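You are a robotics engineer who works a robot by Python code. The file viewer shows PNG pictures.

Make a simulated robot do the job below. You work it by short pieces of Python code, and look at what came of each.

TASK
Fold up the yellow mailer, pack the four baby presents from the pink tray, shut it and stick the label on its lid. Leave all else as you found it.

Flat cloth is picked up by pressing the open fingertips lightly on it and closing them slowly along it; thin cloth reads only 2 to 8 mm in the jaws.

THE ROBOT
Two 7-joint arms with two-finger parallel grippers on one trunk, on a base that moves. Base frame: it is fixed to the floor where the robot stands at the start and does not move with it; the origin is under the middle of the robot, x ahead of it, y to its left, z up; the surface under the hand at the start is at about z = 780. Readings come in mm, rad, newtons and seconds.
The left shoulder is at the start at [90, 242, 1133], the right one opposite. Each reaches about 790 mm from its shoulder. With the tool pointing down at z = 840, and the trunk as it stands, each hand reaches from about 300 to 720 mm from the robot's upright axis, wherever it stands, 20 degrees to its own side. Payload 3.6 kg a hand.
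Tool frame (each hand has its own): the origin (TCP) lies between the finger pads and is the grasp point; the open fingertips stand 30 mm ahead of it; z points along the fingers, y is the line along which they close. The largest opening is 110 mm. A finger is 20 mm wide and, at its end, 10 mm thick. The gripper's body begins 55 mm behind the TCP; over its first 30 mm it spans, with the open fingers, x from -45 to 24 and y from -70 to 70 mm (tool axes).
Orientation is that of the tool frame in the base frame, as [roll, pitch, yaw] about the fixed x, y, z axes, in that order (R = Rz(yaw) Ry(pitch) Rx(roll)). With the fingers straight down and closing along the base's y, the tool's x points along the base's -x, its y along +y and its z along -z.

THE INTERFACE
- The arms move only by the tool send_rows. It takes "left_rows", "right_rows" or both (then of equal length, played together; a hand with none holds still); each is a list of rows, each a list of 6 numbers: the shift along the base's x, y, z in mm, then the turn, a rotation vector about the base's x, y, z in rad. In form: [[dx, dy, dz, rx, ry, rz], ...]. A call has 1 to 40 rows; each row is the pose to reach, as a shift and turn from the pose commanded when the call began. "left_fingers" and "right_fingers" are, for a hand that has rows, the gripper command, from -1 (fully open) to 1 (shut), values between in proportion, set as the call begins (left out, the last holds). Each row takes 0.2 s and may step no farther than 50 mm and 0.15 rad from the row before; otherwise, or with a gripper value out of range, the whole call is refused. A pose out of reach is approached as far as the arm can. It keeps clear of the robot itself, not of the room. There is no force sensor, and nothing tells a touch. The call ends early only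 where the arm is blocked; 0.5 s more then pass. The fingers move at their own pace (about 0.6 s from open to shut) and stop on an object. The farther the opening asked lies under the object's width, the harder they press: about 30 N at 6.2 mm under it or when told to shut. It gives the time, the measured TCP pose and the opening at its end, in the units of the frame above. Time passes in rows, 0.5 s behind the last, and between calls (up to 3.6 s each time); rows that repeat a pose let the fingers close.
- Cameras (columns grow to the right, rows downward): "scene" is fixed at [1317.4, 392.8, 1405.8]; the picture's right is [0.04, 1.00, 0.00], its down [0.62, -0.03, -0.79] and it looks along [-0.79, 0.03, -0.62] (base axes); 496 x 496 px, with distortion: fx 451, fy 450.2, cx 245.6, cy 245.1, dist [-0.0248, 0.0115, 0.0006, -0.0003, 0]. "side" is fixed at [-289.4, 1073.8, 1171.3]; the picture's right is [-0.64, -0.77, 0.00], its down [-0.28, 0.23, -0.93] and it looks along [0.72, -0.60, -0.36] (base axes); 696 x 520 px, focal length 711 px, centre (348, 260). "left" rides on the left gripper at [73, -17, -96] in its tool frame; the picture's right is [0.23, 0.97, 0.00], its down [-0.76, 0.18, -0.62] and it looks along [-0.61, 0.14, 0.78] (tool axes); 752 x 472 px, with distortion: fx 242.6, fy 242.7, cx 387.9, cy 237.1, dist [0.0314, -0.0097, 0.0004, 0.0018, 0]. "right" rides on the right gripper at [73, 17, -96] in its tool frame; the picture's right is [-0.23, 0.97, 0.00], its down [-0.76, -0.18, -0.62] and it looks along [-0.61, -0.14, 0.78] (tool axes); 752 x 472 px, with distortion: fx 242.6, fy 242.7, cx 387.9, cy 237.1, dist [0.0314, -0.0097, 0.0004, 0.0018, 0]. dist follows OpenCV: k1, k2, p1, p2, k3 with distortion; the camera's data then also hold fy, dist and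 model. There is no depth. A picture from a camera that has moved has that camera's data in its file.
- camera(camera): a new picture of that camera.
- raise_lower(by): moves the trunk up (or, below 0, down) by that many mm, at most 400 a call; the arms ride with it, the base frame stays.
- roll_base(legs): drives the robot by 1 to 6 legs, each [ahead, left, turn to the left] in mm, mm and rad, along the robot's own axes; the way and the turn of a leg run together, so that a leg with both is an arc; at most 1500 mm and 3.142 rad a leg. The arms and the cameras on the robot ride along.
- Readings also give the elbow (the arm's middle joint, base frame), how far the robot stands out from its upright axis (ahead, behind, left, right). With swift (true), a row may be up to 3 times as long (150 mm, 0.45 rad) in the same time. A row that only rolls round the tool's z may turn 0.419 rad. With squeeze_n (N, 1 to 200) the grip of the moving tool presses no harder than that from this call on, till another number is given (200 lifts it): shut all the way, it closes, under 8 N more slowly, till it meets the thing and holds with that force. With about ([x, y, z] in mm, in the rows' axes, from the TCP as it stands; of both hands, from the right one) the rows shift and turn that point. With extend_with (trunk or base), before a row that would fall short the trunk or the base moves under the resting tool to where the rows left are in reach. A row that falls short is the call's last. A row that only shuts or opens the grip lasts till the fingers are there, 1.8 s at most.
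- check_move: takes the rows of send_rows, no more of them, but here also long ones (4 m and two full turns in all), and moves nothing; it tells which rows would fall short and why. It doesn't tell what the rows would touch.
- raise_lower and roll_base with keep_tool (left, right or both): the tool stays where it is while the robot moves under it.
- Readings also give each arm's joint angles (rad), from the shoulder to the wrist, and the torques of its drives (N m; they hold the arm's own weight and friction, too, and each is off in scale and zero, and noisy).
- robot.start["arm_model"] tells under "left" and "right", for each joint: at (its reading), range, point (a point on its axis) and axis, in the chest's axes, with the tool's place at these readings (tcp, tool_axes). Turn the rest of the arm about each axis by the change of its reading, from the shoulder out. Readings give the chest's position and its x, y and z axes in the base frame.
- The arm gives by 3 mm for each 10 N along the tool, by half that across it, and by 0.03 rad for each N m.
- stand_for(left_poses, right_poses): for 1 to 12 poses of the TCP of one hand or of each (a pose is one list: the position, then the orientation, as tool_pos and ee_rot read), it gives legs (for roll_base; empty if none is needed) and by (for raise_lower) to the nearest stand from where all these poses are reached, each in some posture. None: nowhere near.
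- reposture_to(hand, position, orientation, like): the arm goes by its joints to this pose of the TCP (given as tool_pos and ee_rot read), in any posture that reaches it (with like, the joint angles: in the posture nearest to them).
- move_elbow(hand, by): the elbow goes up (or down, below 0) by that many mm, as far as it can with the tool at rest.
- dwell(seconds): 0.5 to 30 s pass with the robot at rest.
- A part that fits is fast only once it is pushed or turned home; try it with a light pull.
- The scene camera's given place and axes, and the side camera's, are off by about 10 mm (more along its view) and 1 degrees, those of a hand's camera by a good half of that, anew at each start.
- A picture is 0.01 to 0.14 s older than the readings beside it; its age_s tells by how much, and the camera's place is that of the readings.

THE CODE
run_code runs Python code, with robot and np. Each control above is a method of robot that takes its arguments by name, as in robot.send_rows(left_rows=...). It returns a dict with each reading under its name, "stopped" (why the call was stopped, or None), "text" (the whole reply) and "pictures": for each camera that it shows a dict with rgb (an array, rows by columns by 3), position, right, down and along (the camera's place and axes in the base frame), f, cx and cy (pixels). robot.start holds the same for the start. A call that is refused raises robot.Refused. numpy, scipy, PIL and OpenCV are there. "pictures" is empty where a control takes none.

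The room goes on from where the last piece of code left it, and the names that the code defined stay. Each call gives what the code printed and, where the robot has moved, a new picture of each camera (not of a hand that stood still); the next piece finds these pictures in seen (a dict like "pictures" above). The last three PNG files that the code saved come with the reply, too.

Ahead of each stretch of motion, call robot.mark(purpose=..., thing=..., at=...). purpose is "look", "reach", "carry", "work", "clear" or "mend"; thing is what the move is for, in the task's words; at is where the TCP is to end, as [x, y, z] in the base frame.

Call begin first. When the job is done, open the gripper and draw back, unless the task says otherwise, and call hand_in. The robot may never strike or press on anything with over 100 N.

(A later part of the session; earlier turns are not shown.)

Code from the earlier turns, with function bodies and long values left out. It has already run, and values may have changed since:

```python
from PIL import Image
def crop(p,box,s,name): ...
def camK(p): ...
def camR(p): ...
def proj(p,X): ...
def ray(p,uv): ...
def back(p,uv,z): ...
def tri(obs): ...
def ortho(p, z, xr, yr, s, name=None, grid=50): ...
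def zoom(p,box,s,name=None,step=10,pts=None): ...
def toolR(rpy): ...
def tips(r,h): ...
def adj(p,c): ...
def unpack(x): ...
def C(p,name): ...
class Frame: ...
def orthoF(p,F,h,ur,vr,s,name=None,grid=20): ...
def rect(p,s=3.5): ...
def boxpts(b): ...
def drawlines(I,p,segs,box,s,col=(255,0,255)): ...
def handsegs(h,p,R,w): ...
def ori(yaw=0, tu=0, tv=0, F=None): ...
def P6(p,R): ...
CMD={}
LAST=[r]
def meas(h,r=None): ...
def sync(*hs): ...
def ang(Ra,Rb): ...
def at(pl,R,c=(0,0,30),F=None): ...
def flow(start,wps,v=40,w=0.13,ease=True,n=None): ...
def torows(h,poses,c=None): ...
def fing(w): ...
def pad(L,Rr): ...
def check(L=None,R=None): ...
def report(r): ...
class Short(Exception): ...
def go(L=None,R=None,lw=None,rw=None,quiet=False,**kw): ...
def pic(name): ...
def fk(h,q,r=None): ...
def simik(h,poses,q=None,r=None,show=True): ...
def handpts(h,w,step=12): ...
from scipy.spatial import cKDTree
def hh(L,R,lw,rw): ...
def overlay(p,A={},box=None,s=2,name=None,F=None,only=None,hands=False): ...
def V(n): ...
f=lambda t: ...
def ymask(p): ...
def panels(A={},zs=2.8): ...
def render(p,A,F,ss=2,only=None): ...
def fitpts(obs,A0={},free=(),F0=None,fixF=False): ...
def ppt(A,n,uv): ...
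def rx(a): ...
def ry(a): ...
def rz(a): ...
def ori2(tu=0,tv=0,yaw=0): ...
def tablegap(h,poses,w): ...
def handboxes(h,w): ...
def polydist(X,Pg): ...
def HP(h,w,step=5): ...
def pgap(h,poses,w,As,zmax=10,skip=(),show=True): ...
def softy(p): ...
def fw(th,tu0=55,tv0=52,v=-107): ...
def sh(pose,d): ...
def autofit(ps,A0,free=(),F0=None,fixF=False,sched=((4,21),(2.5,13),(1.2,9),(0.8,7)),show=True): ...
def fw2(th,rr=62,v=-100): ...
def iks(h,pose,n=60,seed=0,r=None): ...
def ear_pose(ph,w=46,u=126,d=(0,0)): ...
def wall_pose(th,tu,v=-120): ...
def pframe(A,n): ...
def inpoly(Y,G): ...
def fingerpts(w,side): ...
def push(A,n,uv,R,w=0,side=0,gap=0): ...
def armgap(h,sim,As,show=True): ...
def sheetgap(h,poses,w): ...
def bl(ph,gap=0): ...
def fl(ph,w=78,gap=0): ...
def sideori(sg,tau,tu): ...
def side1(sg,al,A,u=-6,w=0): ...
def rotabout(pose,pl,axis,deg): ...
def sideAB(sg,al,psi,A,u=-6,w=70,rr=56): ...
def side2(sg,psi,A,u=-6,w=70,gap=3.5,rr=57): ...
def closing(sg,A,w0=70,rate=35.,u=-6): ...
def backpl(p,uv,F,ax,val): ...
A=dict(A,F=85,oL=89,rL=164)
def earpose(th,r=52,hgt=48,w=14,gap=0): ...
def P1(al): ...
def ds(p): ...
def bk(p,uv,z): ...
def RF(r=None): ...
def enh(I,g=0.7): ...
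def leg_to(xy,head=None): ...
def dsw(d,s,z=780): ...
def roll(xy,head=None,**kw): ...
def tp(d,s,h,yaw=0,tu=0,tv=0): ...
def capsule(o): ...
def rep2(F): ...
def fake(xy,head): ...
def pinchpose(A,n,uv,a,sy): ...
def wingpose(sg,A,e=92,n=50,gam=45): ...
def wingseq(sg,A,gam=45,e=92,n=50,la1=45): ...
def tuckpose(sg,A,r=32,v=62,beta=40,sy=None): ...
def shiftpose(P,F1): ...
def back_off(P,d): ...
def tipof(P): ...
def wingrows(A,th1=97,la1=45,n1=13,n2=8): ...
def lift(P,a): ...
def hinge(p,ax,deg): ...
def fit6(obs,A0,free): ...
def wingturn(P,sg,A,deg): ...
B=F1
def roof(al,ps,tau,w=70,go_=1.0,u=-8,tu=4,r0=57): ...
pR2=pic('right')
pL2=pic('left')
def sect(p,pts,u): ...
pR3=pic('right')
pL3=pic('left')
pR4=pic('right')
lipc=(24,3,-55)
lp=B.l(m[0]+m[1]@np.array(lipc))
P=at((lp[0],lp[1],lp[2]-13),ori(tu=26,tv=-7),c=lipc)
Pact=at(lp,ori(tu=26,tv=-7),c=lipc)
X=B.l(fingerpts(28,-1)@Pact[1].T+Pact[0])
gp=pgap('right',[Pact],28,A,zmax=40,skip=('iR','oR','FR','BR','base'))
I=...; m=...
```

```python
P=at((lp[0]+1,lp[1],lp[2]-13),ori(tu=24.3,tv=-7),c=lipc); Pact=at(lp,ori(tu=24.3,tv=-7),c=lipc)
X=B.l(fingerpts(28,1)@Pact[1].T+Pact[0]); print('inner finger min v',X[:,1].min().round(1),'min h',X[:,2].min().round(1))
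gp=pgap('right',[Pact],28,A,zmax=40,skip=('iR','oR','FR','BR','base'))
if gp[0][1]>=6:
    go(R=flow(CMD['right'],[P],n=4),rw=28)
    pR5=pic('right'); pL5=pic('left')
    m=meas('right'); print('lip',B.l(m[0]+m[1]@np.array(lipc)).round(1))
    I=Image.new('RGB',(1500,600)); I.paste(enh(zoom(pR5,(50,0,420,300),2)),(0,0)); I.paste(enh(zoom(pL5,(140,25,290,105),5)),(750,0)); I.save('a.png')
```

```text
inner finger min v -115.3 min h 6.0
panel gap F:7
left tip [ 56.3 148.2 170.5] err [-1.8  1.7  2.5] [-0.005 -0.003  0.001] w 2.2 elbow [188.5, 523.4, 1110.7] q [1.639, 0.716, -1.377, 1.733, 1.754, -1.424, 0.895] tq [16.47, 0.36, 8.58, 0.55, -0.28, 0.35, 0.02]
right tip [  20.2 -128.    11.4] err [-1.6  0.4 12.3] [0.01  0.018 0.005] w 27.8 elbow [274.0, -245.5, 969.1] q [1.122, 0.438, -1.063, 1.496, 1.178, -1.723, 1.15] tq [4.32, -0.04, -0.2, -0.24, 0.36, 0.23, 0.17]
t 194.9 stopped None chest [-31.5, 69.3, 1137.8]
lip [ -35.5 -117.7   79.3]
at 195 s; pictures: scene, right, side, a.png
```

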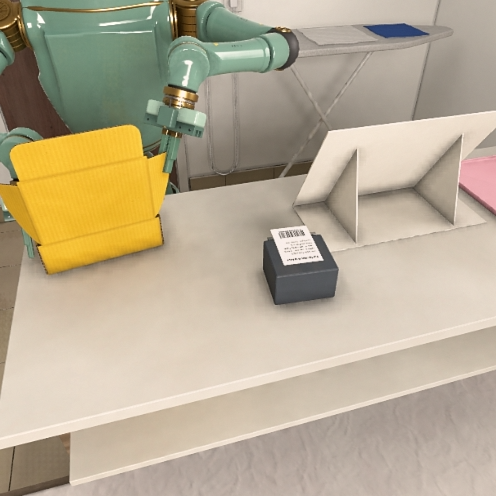

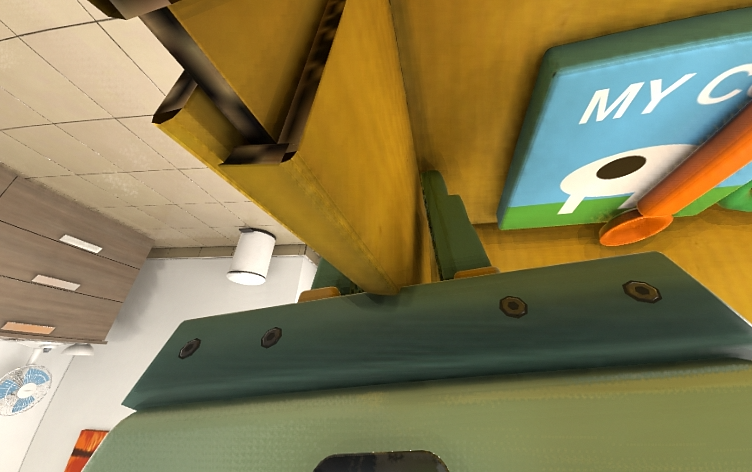

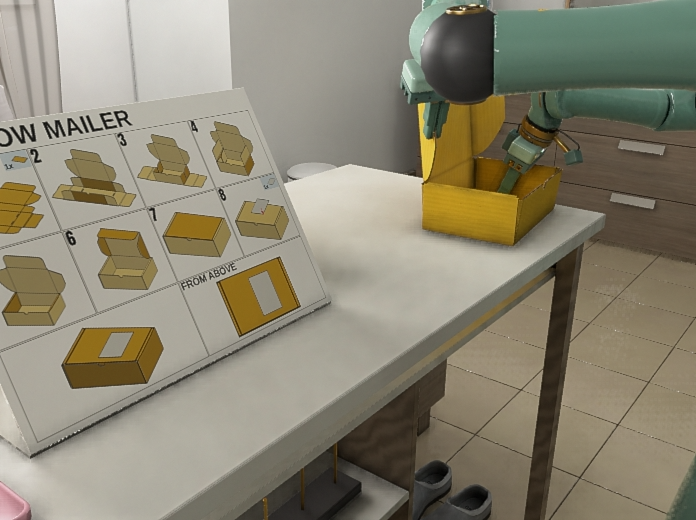

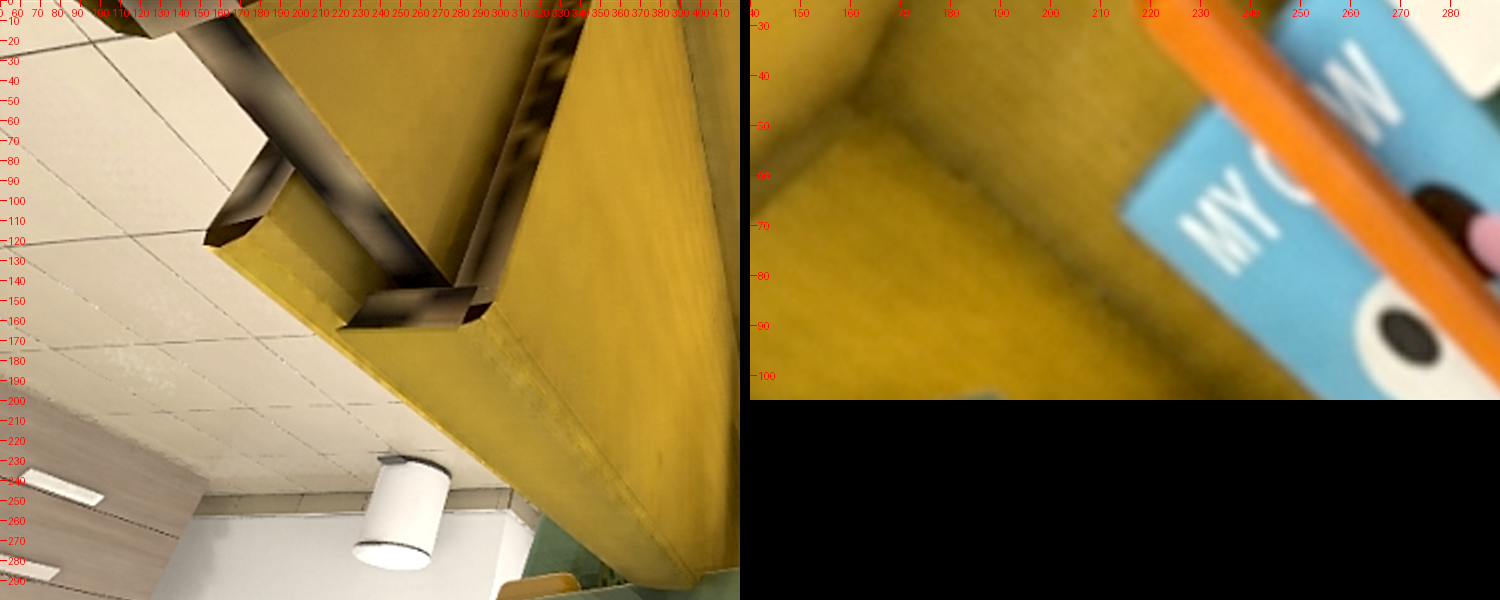

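```python
def tilt(p,a,b):
    s=np.array(sect(p,[a,b],-79)); s=np.array([np.ravel(backpl(p,q,B,0,-79)) for q in(a,b)]); d=s[1]-s[0]; return s.round(1).tolist(),round(np.degrees(np.arctan2(d[2],d[1])),1)
print(tilt(pR2,(232,134),(288,133.5)),tilt(pR3,(227.5,144.5),(286,140.5)),tilt(pR4,(222,153.5),(284,145)),tilt(pR5,(219.5,164),(281,162)),sep='\n')
P=at((lp[0],lp[1],lp[2]+7),ori(tu=23,tv=-4),c=lipc)
robot.mark(purpose='clear',thing='right side wall of the yellow mailer',at=P[0].round().tolist())
go(R=flow(CMD['right'],[P],n=3))
pR6=pic('right'); pL6=pic('left')
I=Image.new('RGB',(1500,600)); I.paste(enh(zoom(pR6,(100,0,420,200),2.3)),(0,0)); I.paste(enh(zoom(pL6,(140,25,290,105),5)),(750,0)); I.save('a.png')
```

```text
([[-79.0, -121.7, 84.3], [-79.0, -117.5, 85.7]], np.float64(19.0))
([[-79.0, -120.9, 82.2], [-79.0, -116.1, 83.4]], np.float64(14.2))
([[-79.0, -119.1, 83.2], [-79.0, -115.0, 83.8]], np.float64(9.1))
([[-79.0, -121.2, 82.0], [-79.0, -116.6, 82.6]], np.float64(7.9))
left tip [ 57.3 146.6 170.3] err [-0.8  0.1  2.4] [-0.005 -0.001  0.003] w 2.2 elbow [187.9, 524.3, 1107.3] q [1.642, 0.717, -1.377, 1.733, 1.759, -1.428, 0.895] tq [15.8, -0.29, 7.87, 0.21, -0.31, 0.34, 0.03]
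right tip [  20.  -126.2   17.6] err [ 0.4 -0.9  0.1] [-0.001  0.002 -0.001] w 27.8 elbow [273.5, -250.1, 971.8] q [1.126, 0.45, -1.042, 1.517, 1.222, -1.73, 1.159] tq [13.87, 1.17, 6.45, 3.65, -0.41, -0.08, 0.09]
t 195.8 stopped None chest [-29.4, 69.0, 1139.7]
at 196 s; pictures: scene, right, side, a.png
```

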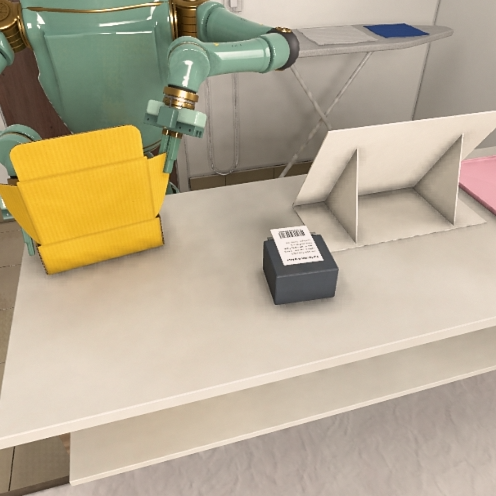

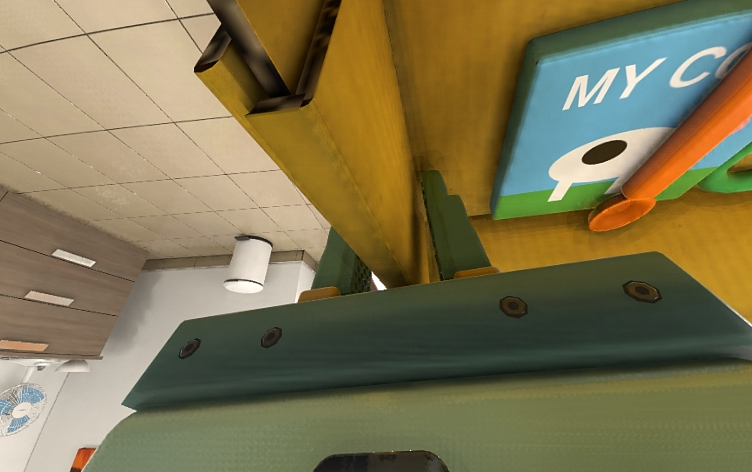

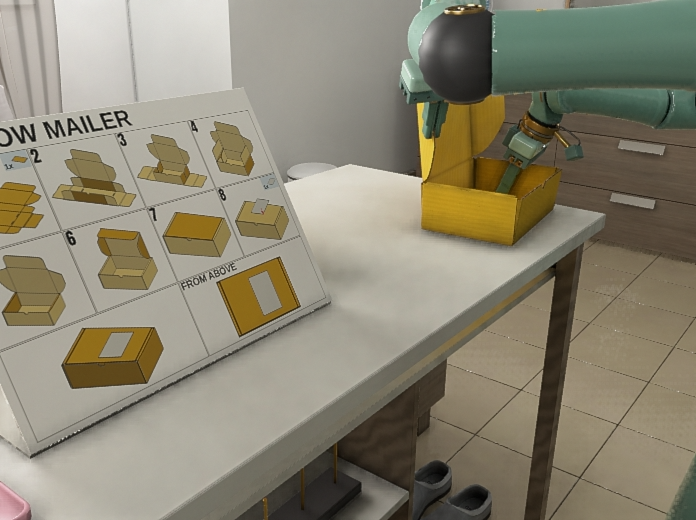

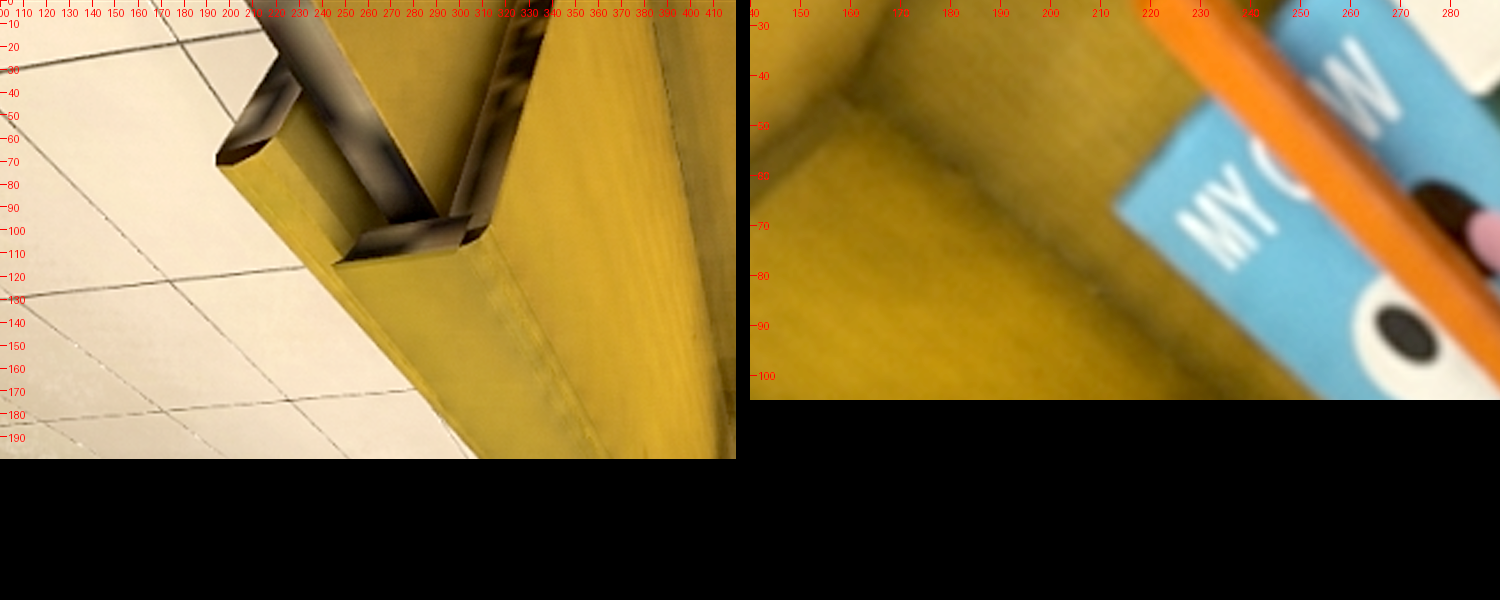

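```python
print(tilt(pR6,(245,115),(300,107.5)))
A.update(oR=90,rR=180,F=85)
Rp_=ori(tu=10,tv=12); hov=at((-14,117,100),Rp_)
Ra=flow(CMD['right'],[back_off(CMD['right'],45),at((-12,-112,100),ori(tu=19,tv=0)),at((-16,0,112),ori(tu=13,tv=8)),hov],v=44)
print(len(Ra)); g=hh(None,Ra+[sh(hov,(0,3,-20))],3,28); pgap('right',Ra,28,A,zmax=40); sr=simik('right',Ra); armgap('right',sr,A)
sl=simik('left',[CMD['left']],show=False); print('arm-arm',[int(cKDTree(capsule(sl[0])).query(capsule(b))[0].min()) for b in sr])
t=robot.check_move(right_rows=torows('right',Ra+[sh(hov,(0,3,-20))]))['text']; print(t)
```

```text
([[-79.0, -118.7, 84.7], [-79.0, -114.6, 85.3]], np.float64(7.7))
10
hand gap [206 199 190 176 137  95  63  39  19   2  16]
panel gap iR:5 iR:8 oR:12 iR:20 iR:49 F:65 iL:64 iL:38 iL:25 iL:19
right maxerr 0.0 0.0 margin [1.64 0.4  1.47 0.82 1.14 0.79 1.39] qend [ 1.33 -0.01 -1.09  1.35  1.64 -1.98  1.61]
arm gap wR:59 wR:70 wR:79 wR:89 wR:106 tuck:112 tuck:109 tuck:106 wL:99 wL:83
arm-arm [340, 337, 336, 325, 287, 246, 214, 187, 166, 148]
every row is in reach
at 196 s; pictures: scene, side
```

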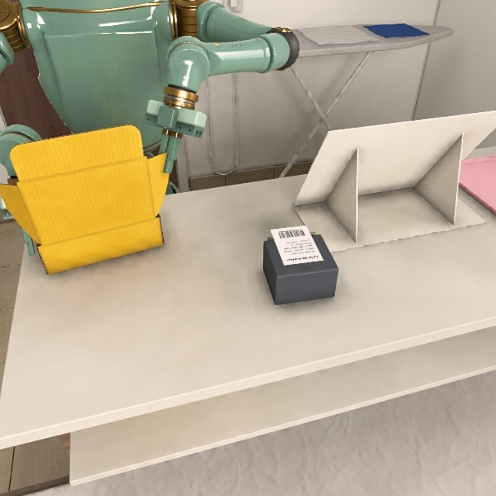

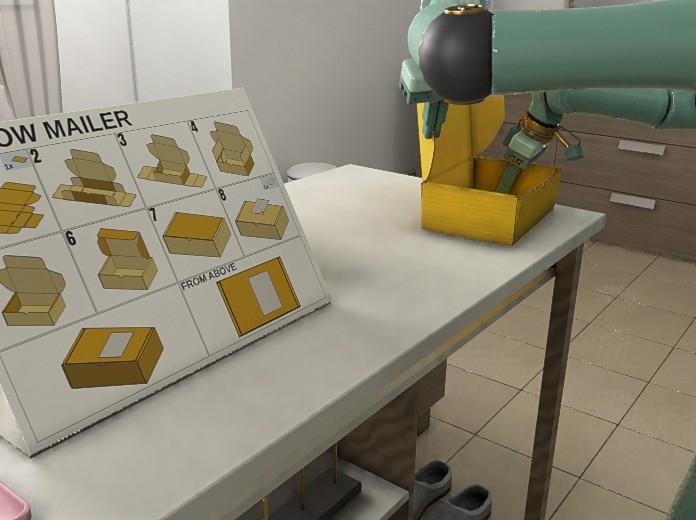

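```python
a_=handpts('left',3); Lc=meas('left'); tree=cKDTree(a_@Lc[1].T+Lc[0]); b_=handpts('right',28)
for u in(-5,-20):
  for yaw in(0,-20):
    print(u,yaw,[(tu,tv,int(tree.query(b_@(P:=at((u,118,96),ori(yaw=yaw,tu=tu,tv=tv)))[1].T+P[0])[0].min())) for tu in(25,35,45) for tv in(8,14)])
```

```text
-5 0 [(25, 8, 21), (25, 14, 21), (35, 8, 39), (35, 14, 41), (45, 8, 56), (45, 14, 59)]
-5 -20 [(25, 8, 8), (25, 14, 19), (35, 8, 26), (35, 14, 30), (45, 8, 45), (45, 14, 46)]
-20 0 [(25, 8, 33), (25, 14, 33), (35, 8, 50), (35, 14, 52), (45, 8, 64), (45, 14, 70)]
-20 -20 [(25, 8, 18), (25, 14, 25), (35, 8, 38), (35, 14, 40), (45, 8, 56), (45, 14, 55)]
at 196 s; pictures: none, as the robot has not moved
```

```python
Rp_=ori(tu=38,tv=10); hov=at((-12,116,101),Rp_)
Ra=flow(CMD['right'],[back_off(CMD['right'],45),at((-14,-112,102),ori(tu=24,tv=0)),at((-18,0,112),ori(tu=33,tv=6)),hov],v=44)
g=hh(None,Ra+[sh(hov,(0,3,-20))],3,28); pgap('right',Ra+[sh(hov,(0,3,-14))],28,A,zmax=40)
t=robot.check_move(right_rows=torows('right',Ra+[sh(hov,(0,3,-28))]))['text']; print(t)
if g>35 and 'every row' in t:
    robot.mark(purpose='mend',thing='left inner wall of the yellow mailer: press its top down',at=hov[0].round().tolist())
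    go(R=Ra)
    pR=pic('right'); pL=pic('left'); pD=pic('side')
    overlay(pR,A,(250,0,550,300),3.5,'a.png'); overlay(pL,A,(250,0,450,170),5,'b.png',hands=True)
```

```text
hand gap [206 199 192 183 148 111  84  62  51  50  57]
panel gap iR:5 iR:8 oR:12 oR:19 iR:46 F:62 F:61 iL:35 iL:21 iL:17 iL:9
every row is in reach
left tip [ 57.3 146.4 170. ] err [-0.8 -0.   2. ] [-0.006 -0.003  0.003] w 2.2 elbow [187.9, 524.3, 1107.3] q [1.641, 0.717, -1.377, 1.735, 1.756, -1.424, 0.897] tq [15.97, 0.08, 7.53, 0.45, -0.07, 0.32, 0.04]
right tip [-11.9 116.1 100.4] err [ 0.1  0.1 -0.6] [-0.002 -0.     0.   ] w 27.8 elbow [275.5, -138.5, 958.6] q [1.138, 0.091, -1.173, 1.758, 1.005, -1.854, 1.749] tq [12.73, -3.56, 6.66, 3.93, -0.45, -0.09, 0.02]
t 198.2 stopped None chest [-29.4, 69.0, 1139.9]
at 198 s; pictures: scene, right, side, a.png, b.png
```

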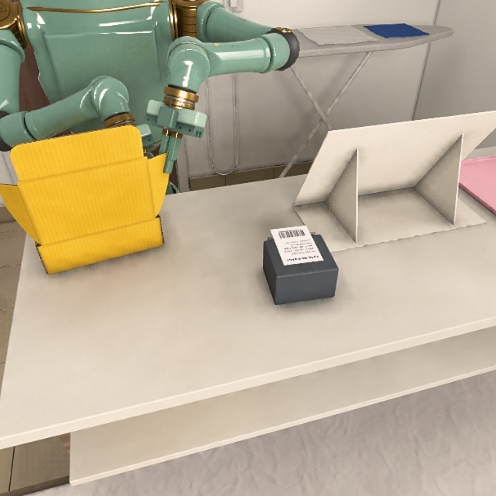

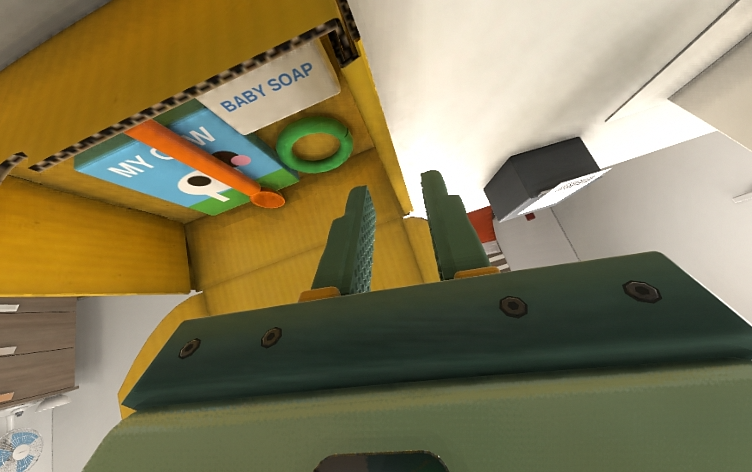

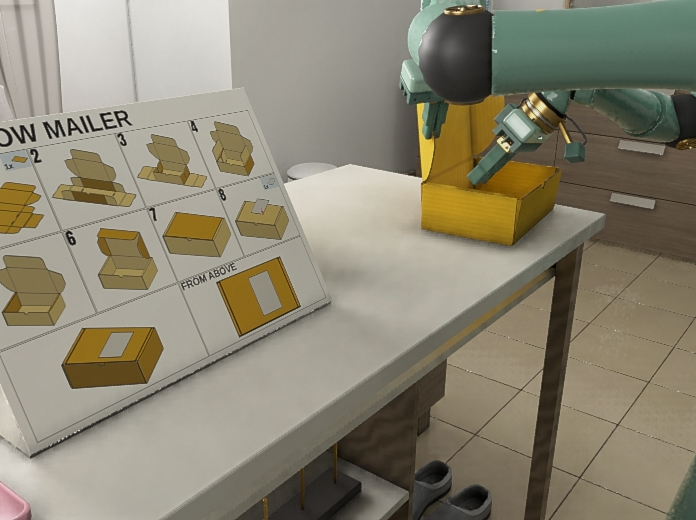

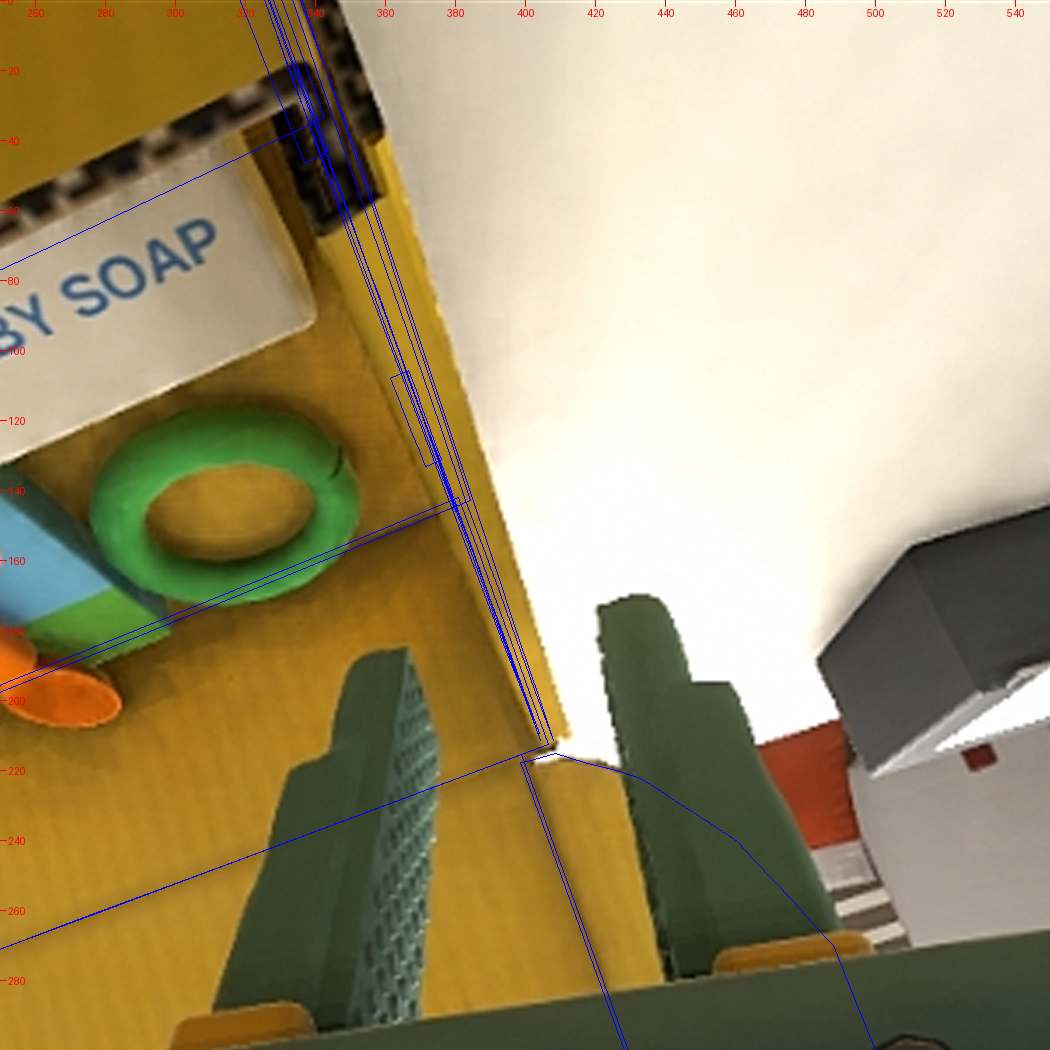

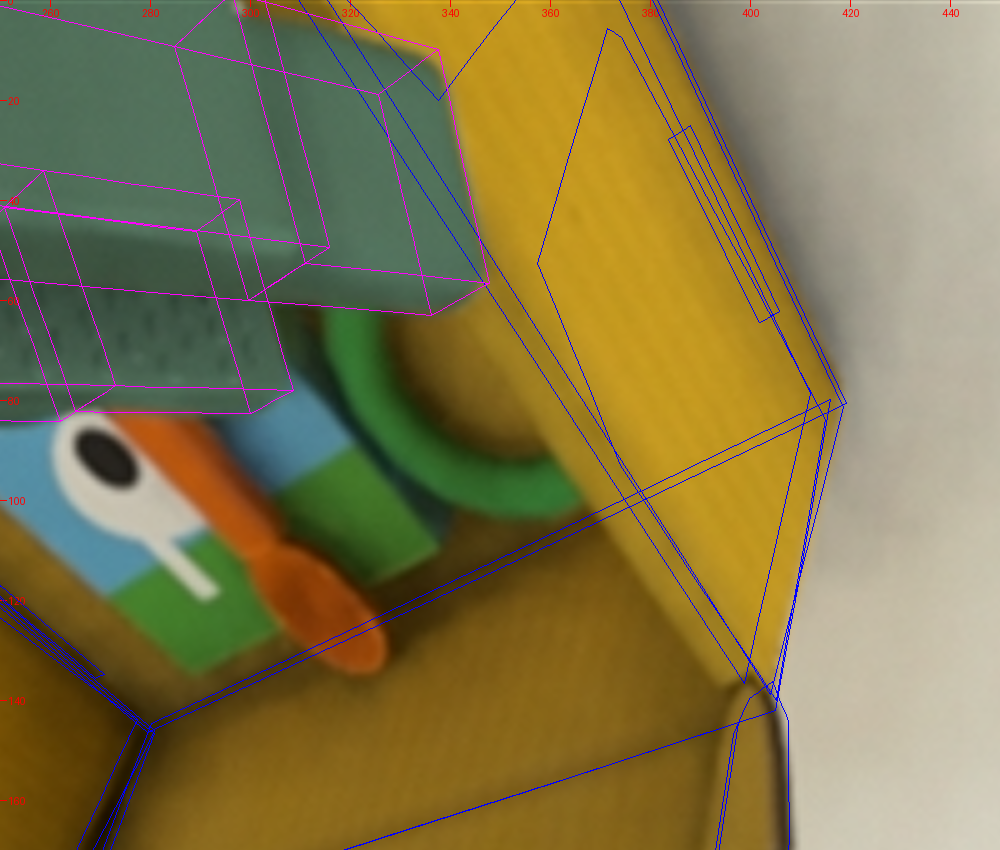

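```python
pRa=pR
P0=at((-8,120.3,91),Rp_); P1_=at((-8,120.3,79.5),Rp_)
go(R=[at((-10,119,97),Rp_),P0,at((-8,120.3,86),Rp_),at((-8,120.3,82),Rp_),P1_],rw=0,squeeze_n=30)
pRb=pic('right'); pLb=pic('left')
I=Image.new('RGB',(1500,800)); I.paste(enh(zoom(pRa,(300,0,400,110),7)),(0,0)); I.paste(enh(zoom(pRb,(300,0,410,110),7)),(720,0)); I.save('a.png')
```

```text
left tip [ 56.9 147.8 168.2] err [-1.3  1.3  0.2] [-0.006 -0.003  0.008] w 2.2 elbow [189.3, 526.0, 1107.0] q [1.635, 0.717, -1.379, 1.735, 1.745, -1.419, 0.901] tq [19.57, -1.83, 10.36, 1.86, -0.05, 0.62, -0.3]
right tip [ -8.2 122.   88.3] err [-0.5  1.5  8.5] [ 0.002 -0.014  0.005] w 0.0 elbow [271.2, -137.8, 955.7] q [1.121, 0.086, -1.19, 1.726, 0.942, -1.791, 1.723] tq [3.64, 0.36, -0.3, -0.75, 1.85, -0.22, 0.09]
t 199.4 stopped None chest [-29.6, 70.1, 1139.1]
at 199 s; pictures: scene, right, side, a.png
```

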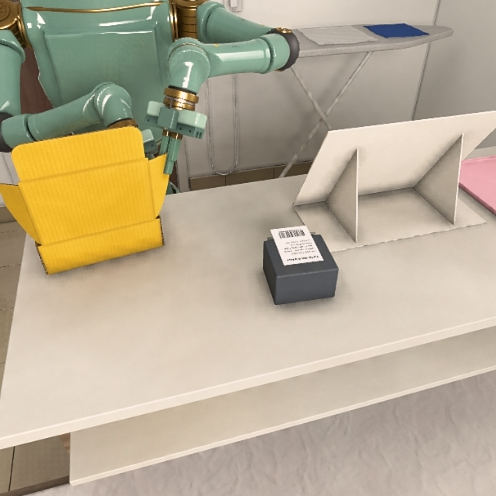

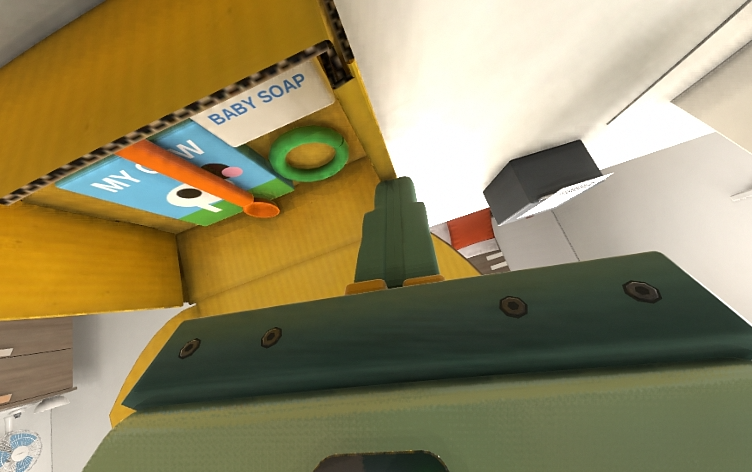

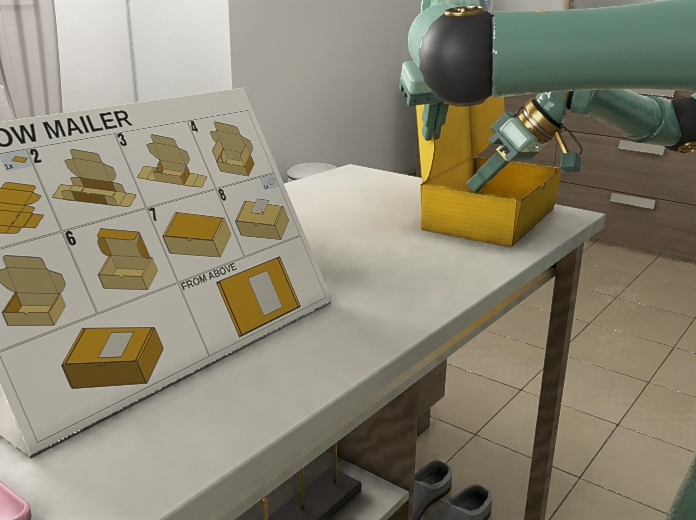

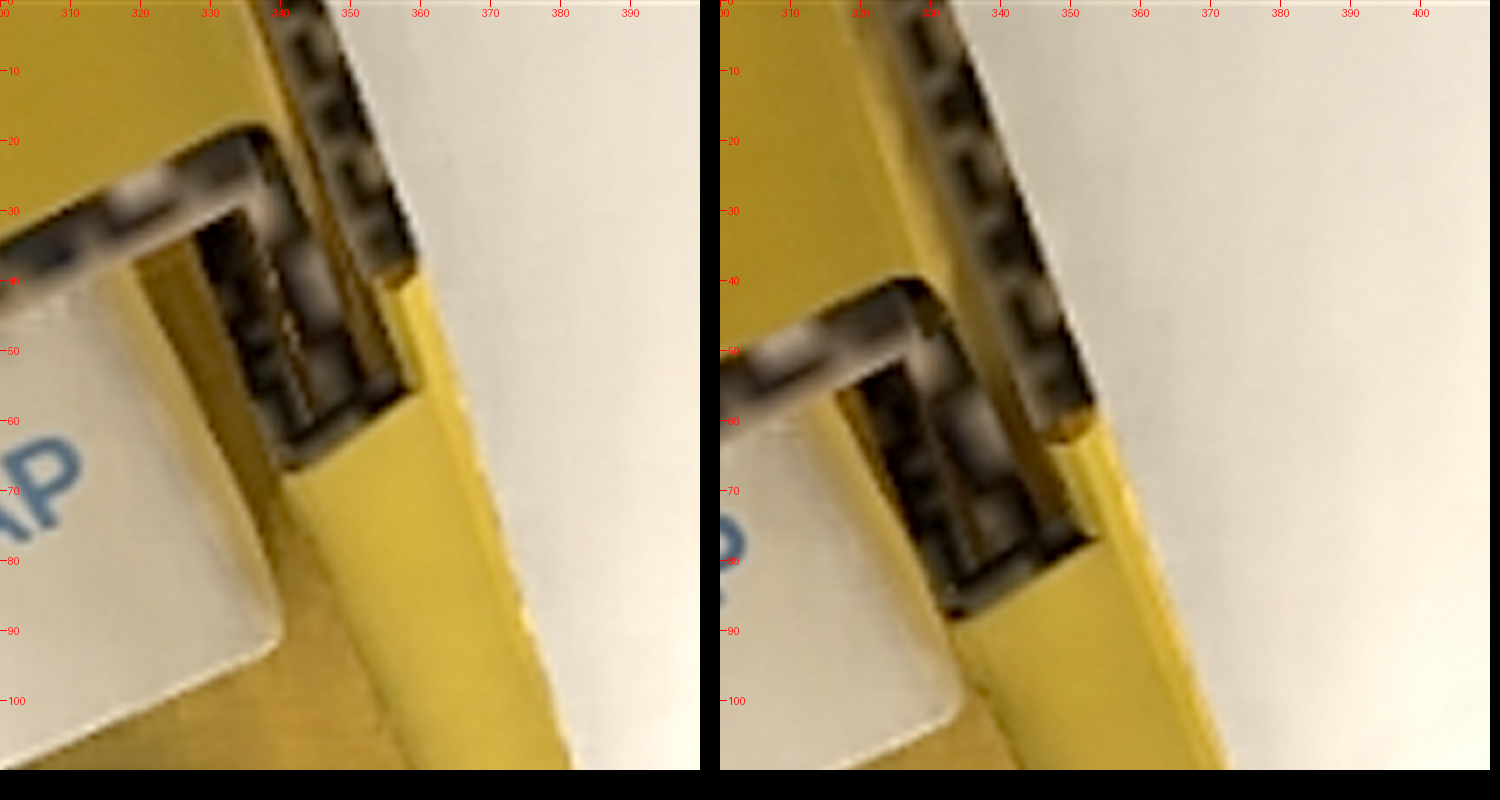

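```python
print(tilt(pRa,(343.5,67.3),(359.5,56.5)),tilt(pRb,(335.5,88.3),(354,77)),sep='\n')
I=Image.new('RGB',(1500,750)); I.paste(enh(zoom(pRa,(325,35,375,85),15,step=5),0.5),(0,0)); I.paste(enh(zoom(pRb,(317,55,367,105),15,step=5),0.5),(750,0)); I.save('a.png')
```

```text
([[-79.0, 116.8, 84.0], [-79.0, 122.5, 82.8]], np.float64(-11.9))
([[-79.0, 116.9, 83.0], [-79.0, 122.7, 82.1]], np.float64(-8.5))
at 199 s; pictures: a.png
```

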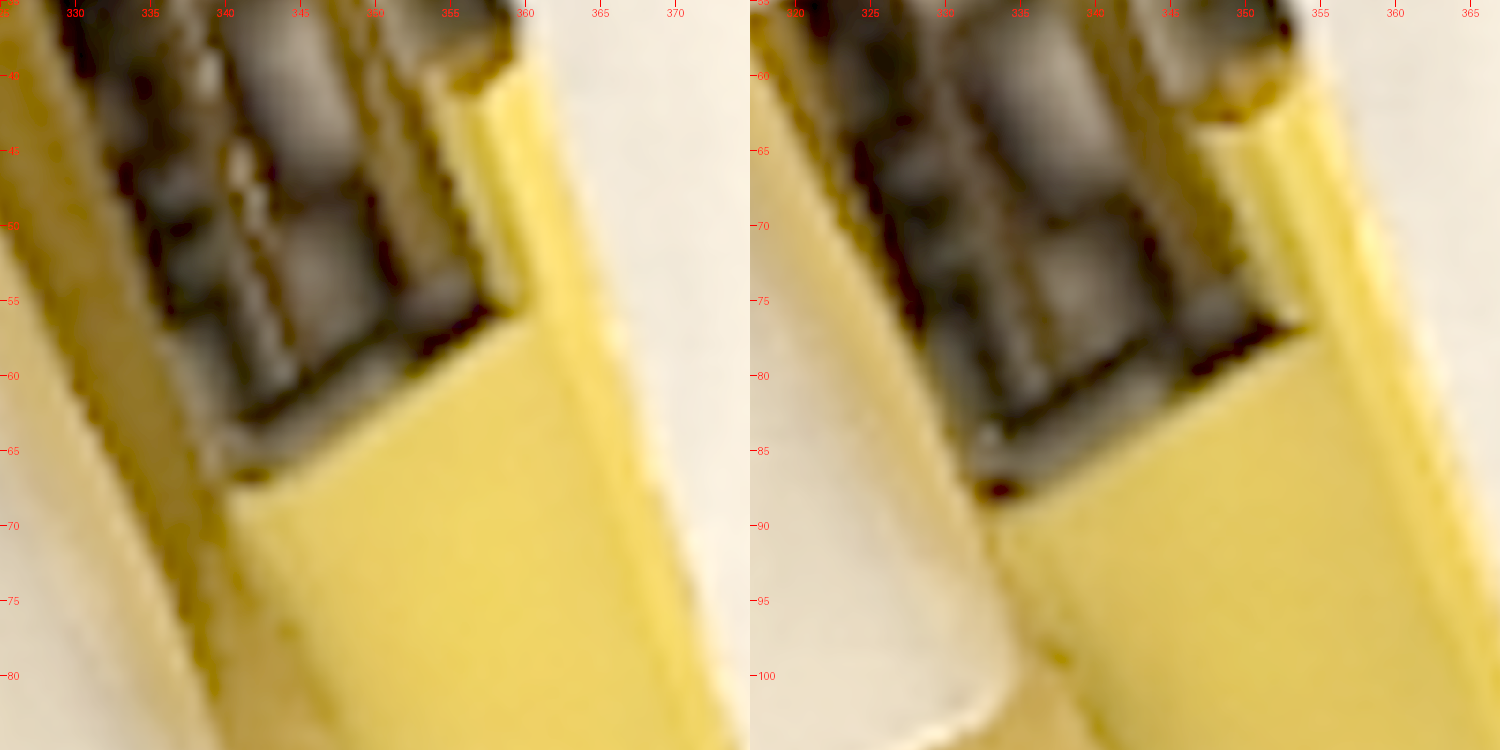

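```python
Ld=sh(CMD['left'],(0,0,-2.3))
go(L=[Ld],R=[at((-8,120.8,77),Rp_),at((-8,120.8,76),Rp_),at((-8,120.8,76),Rp_),at((-8,120.8,83),Rp_),at((-10,119,93),Rp_),at((-12,116,101),Rp_)])
pRc=pic('right')
I=Image.new('RGB',(1500,750)); I.paste(enh(zoom(pRa,(325,35,375,85),15,step=5),0.5),(0,0)); I.paste(enh(zoom(pRc,(325,35,375,85),15,step=5),0.5),(750,0)); I.save('a.png')
```

```text
left tip [ 57.5 148.2 168.5] err [-0.6  1.8  2.8] [-0.007 -0.005 -0.003] w 2.2 elbow [189.3, 526.0, 1107.0] q [1.637, 0.717, -1.377, 1.735, 1.749, -1.421, 0.89] tq [15.0, 0.51, 7.53, 0.59, -0.29, 0.18, -0.1]
right tip [-11.4 114.6 101.7] err [ 0.6 -1.3  0.7] [-0.002  0.001 -0.001] w 0.0 elbow [274.4, -138.5, 960.7] q [1.133, 0.091, -1.161, 1.756, 1.004, -1.857, 1.74] tq [12.92, -3.72, 6.39, 3.52, -0.46, -0.25, 0.11]
t 201.0 stopped None chest [-29.1, 70.0, 1138.8]
at 201 s; pictures: scene, right, side, a.png
```

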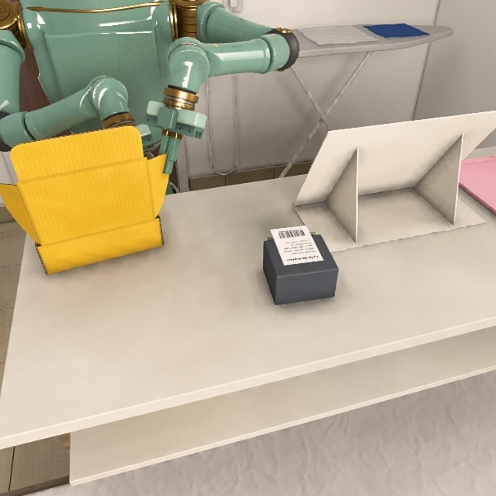

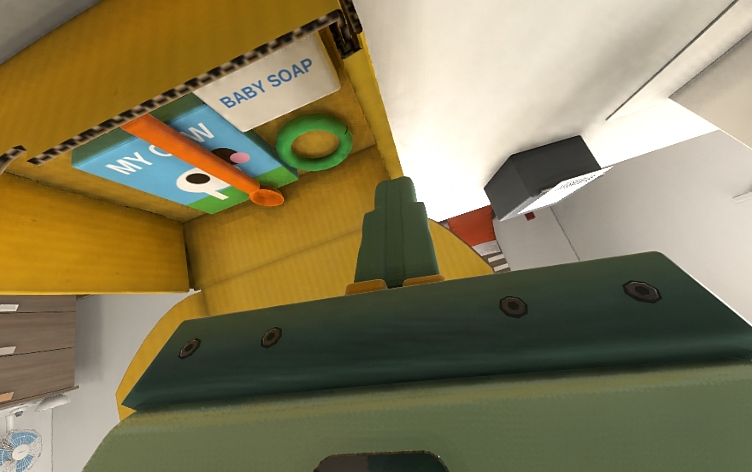

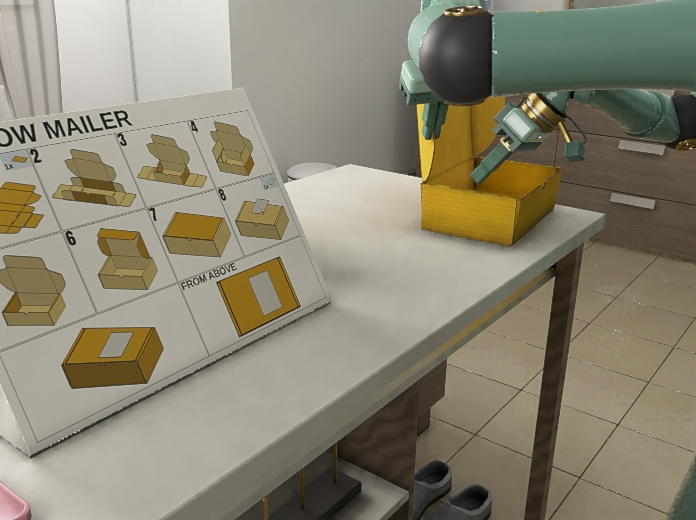

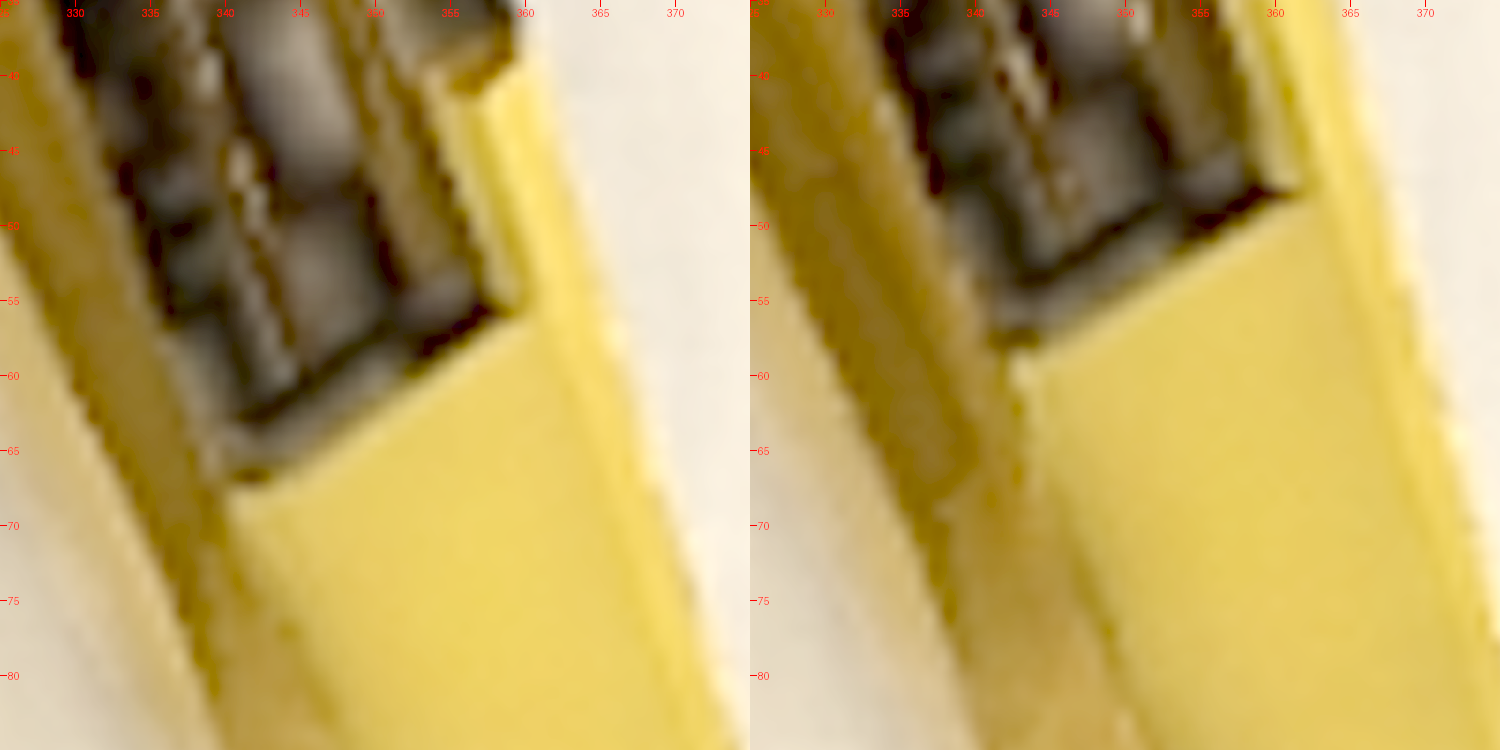

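```python
pL=pic('left'); pR=pic('right'); pS=V('scene'); pD=V('side')
overlay(pR,A,(0,0,480,420),2.5,'a.png'); overlay(pS,A,(0,110,180,290),5,'b.png'); overlay(pL,A,(150,0,450,300),3.5,'c.png')
M,nn=pframe(A,'wL'); P=meas('left'); tip=tipof(P); z=B.R.T@P[1][:,2]; y=B.R.T@P[1][:,1]
print('left tip flat',((tip-M[2])@M[:2].T).round(1),'off-plane',round((tip-M[2])@nn,1),'dir',(M[:2]@z).round(2),'y.n',round(y@nn,4), 'z.n',round(z@nn,3))
```

```text
left tip flat [242.1 165.5] off-plane 1.8 dir [-0.83 -0.56] y.n -1.0 z.n 0.006
at 201 s; pictures: a.png, b.png, c.png
```

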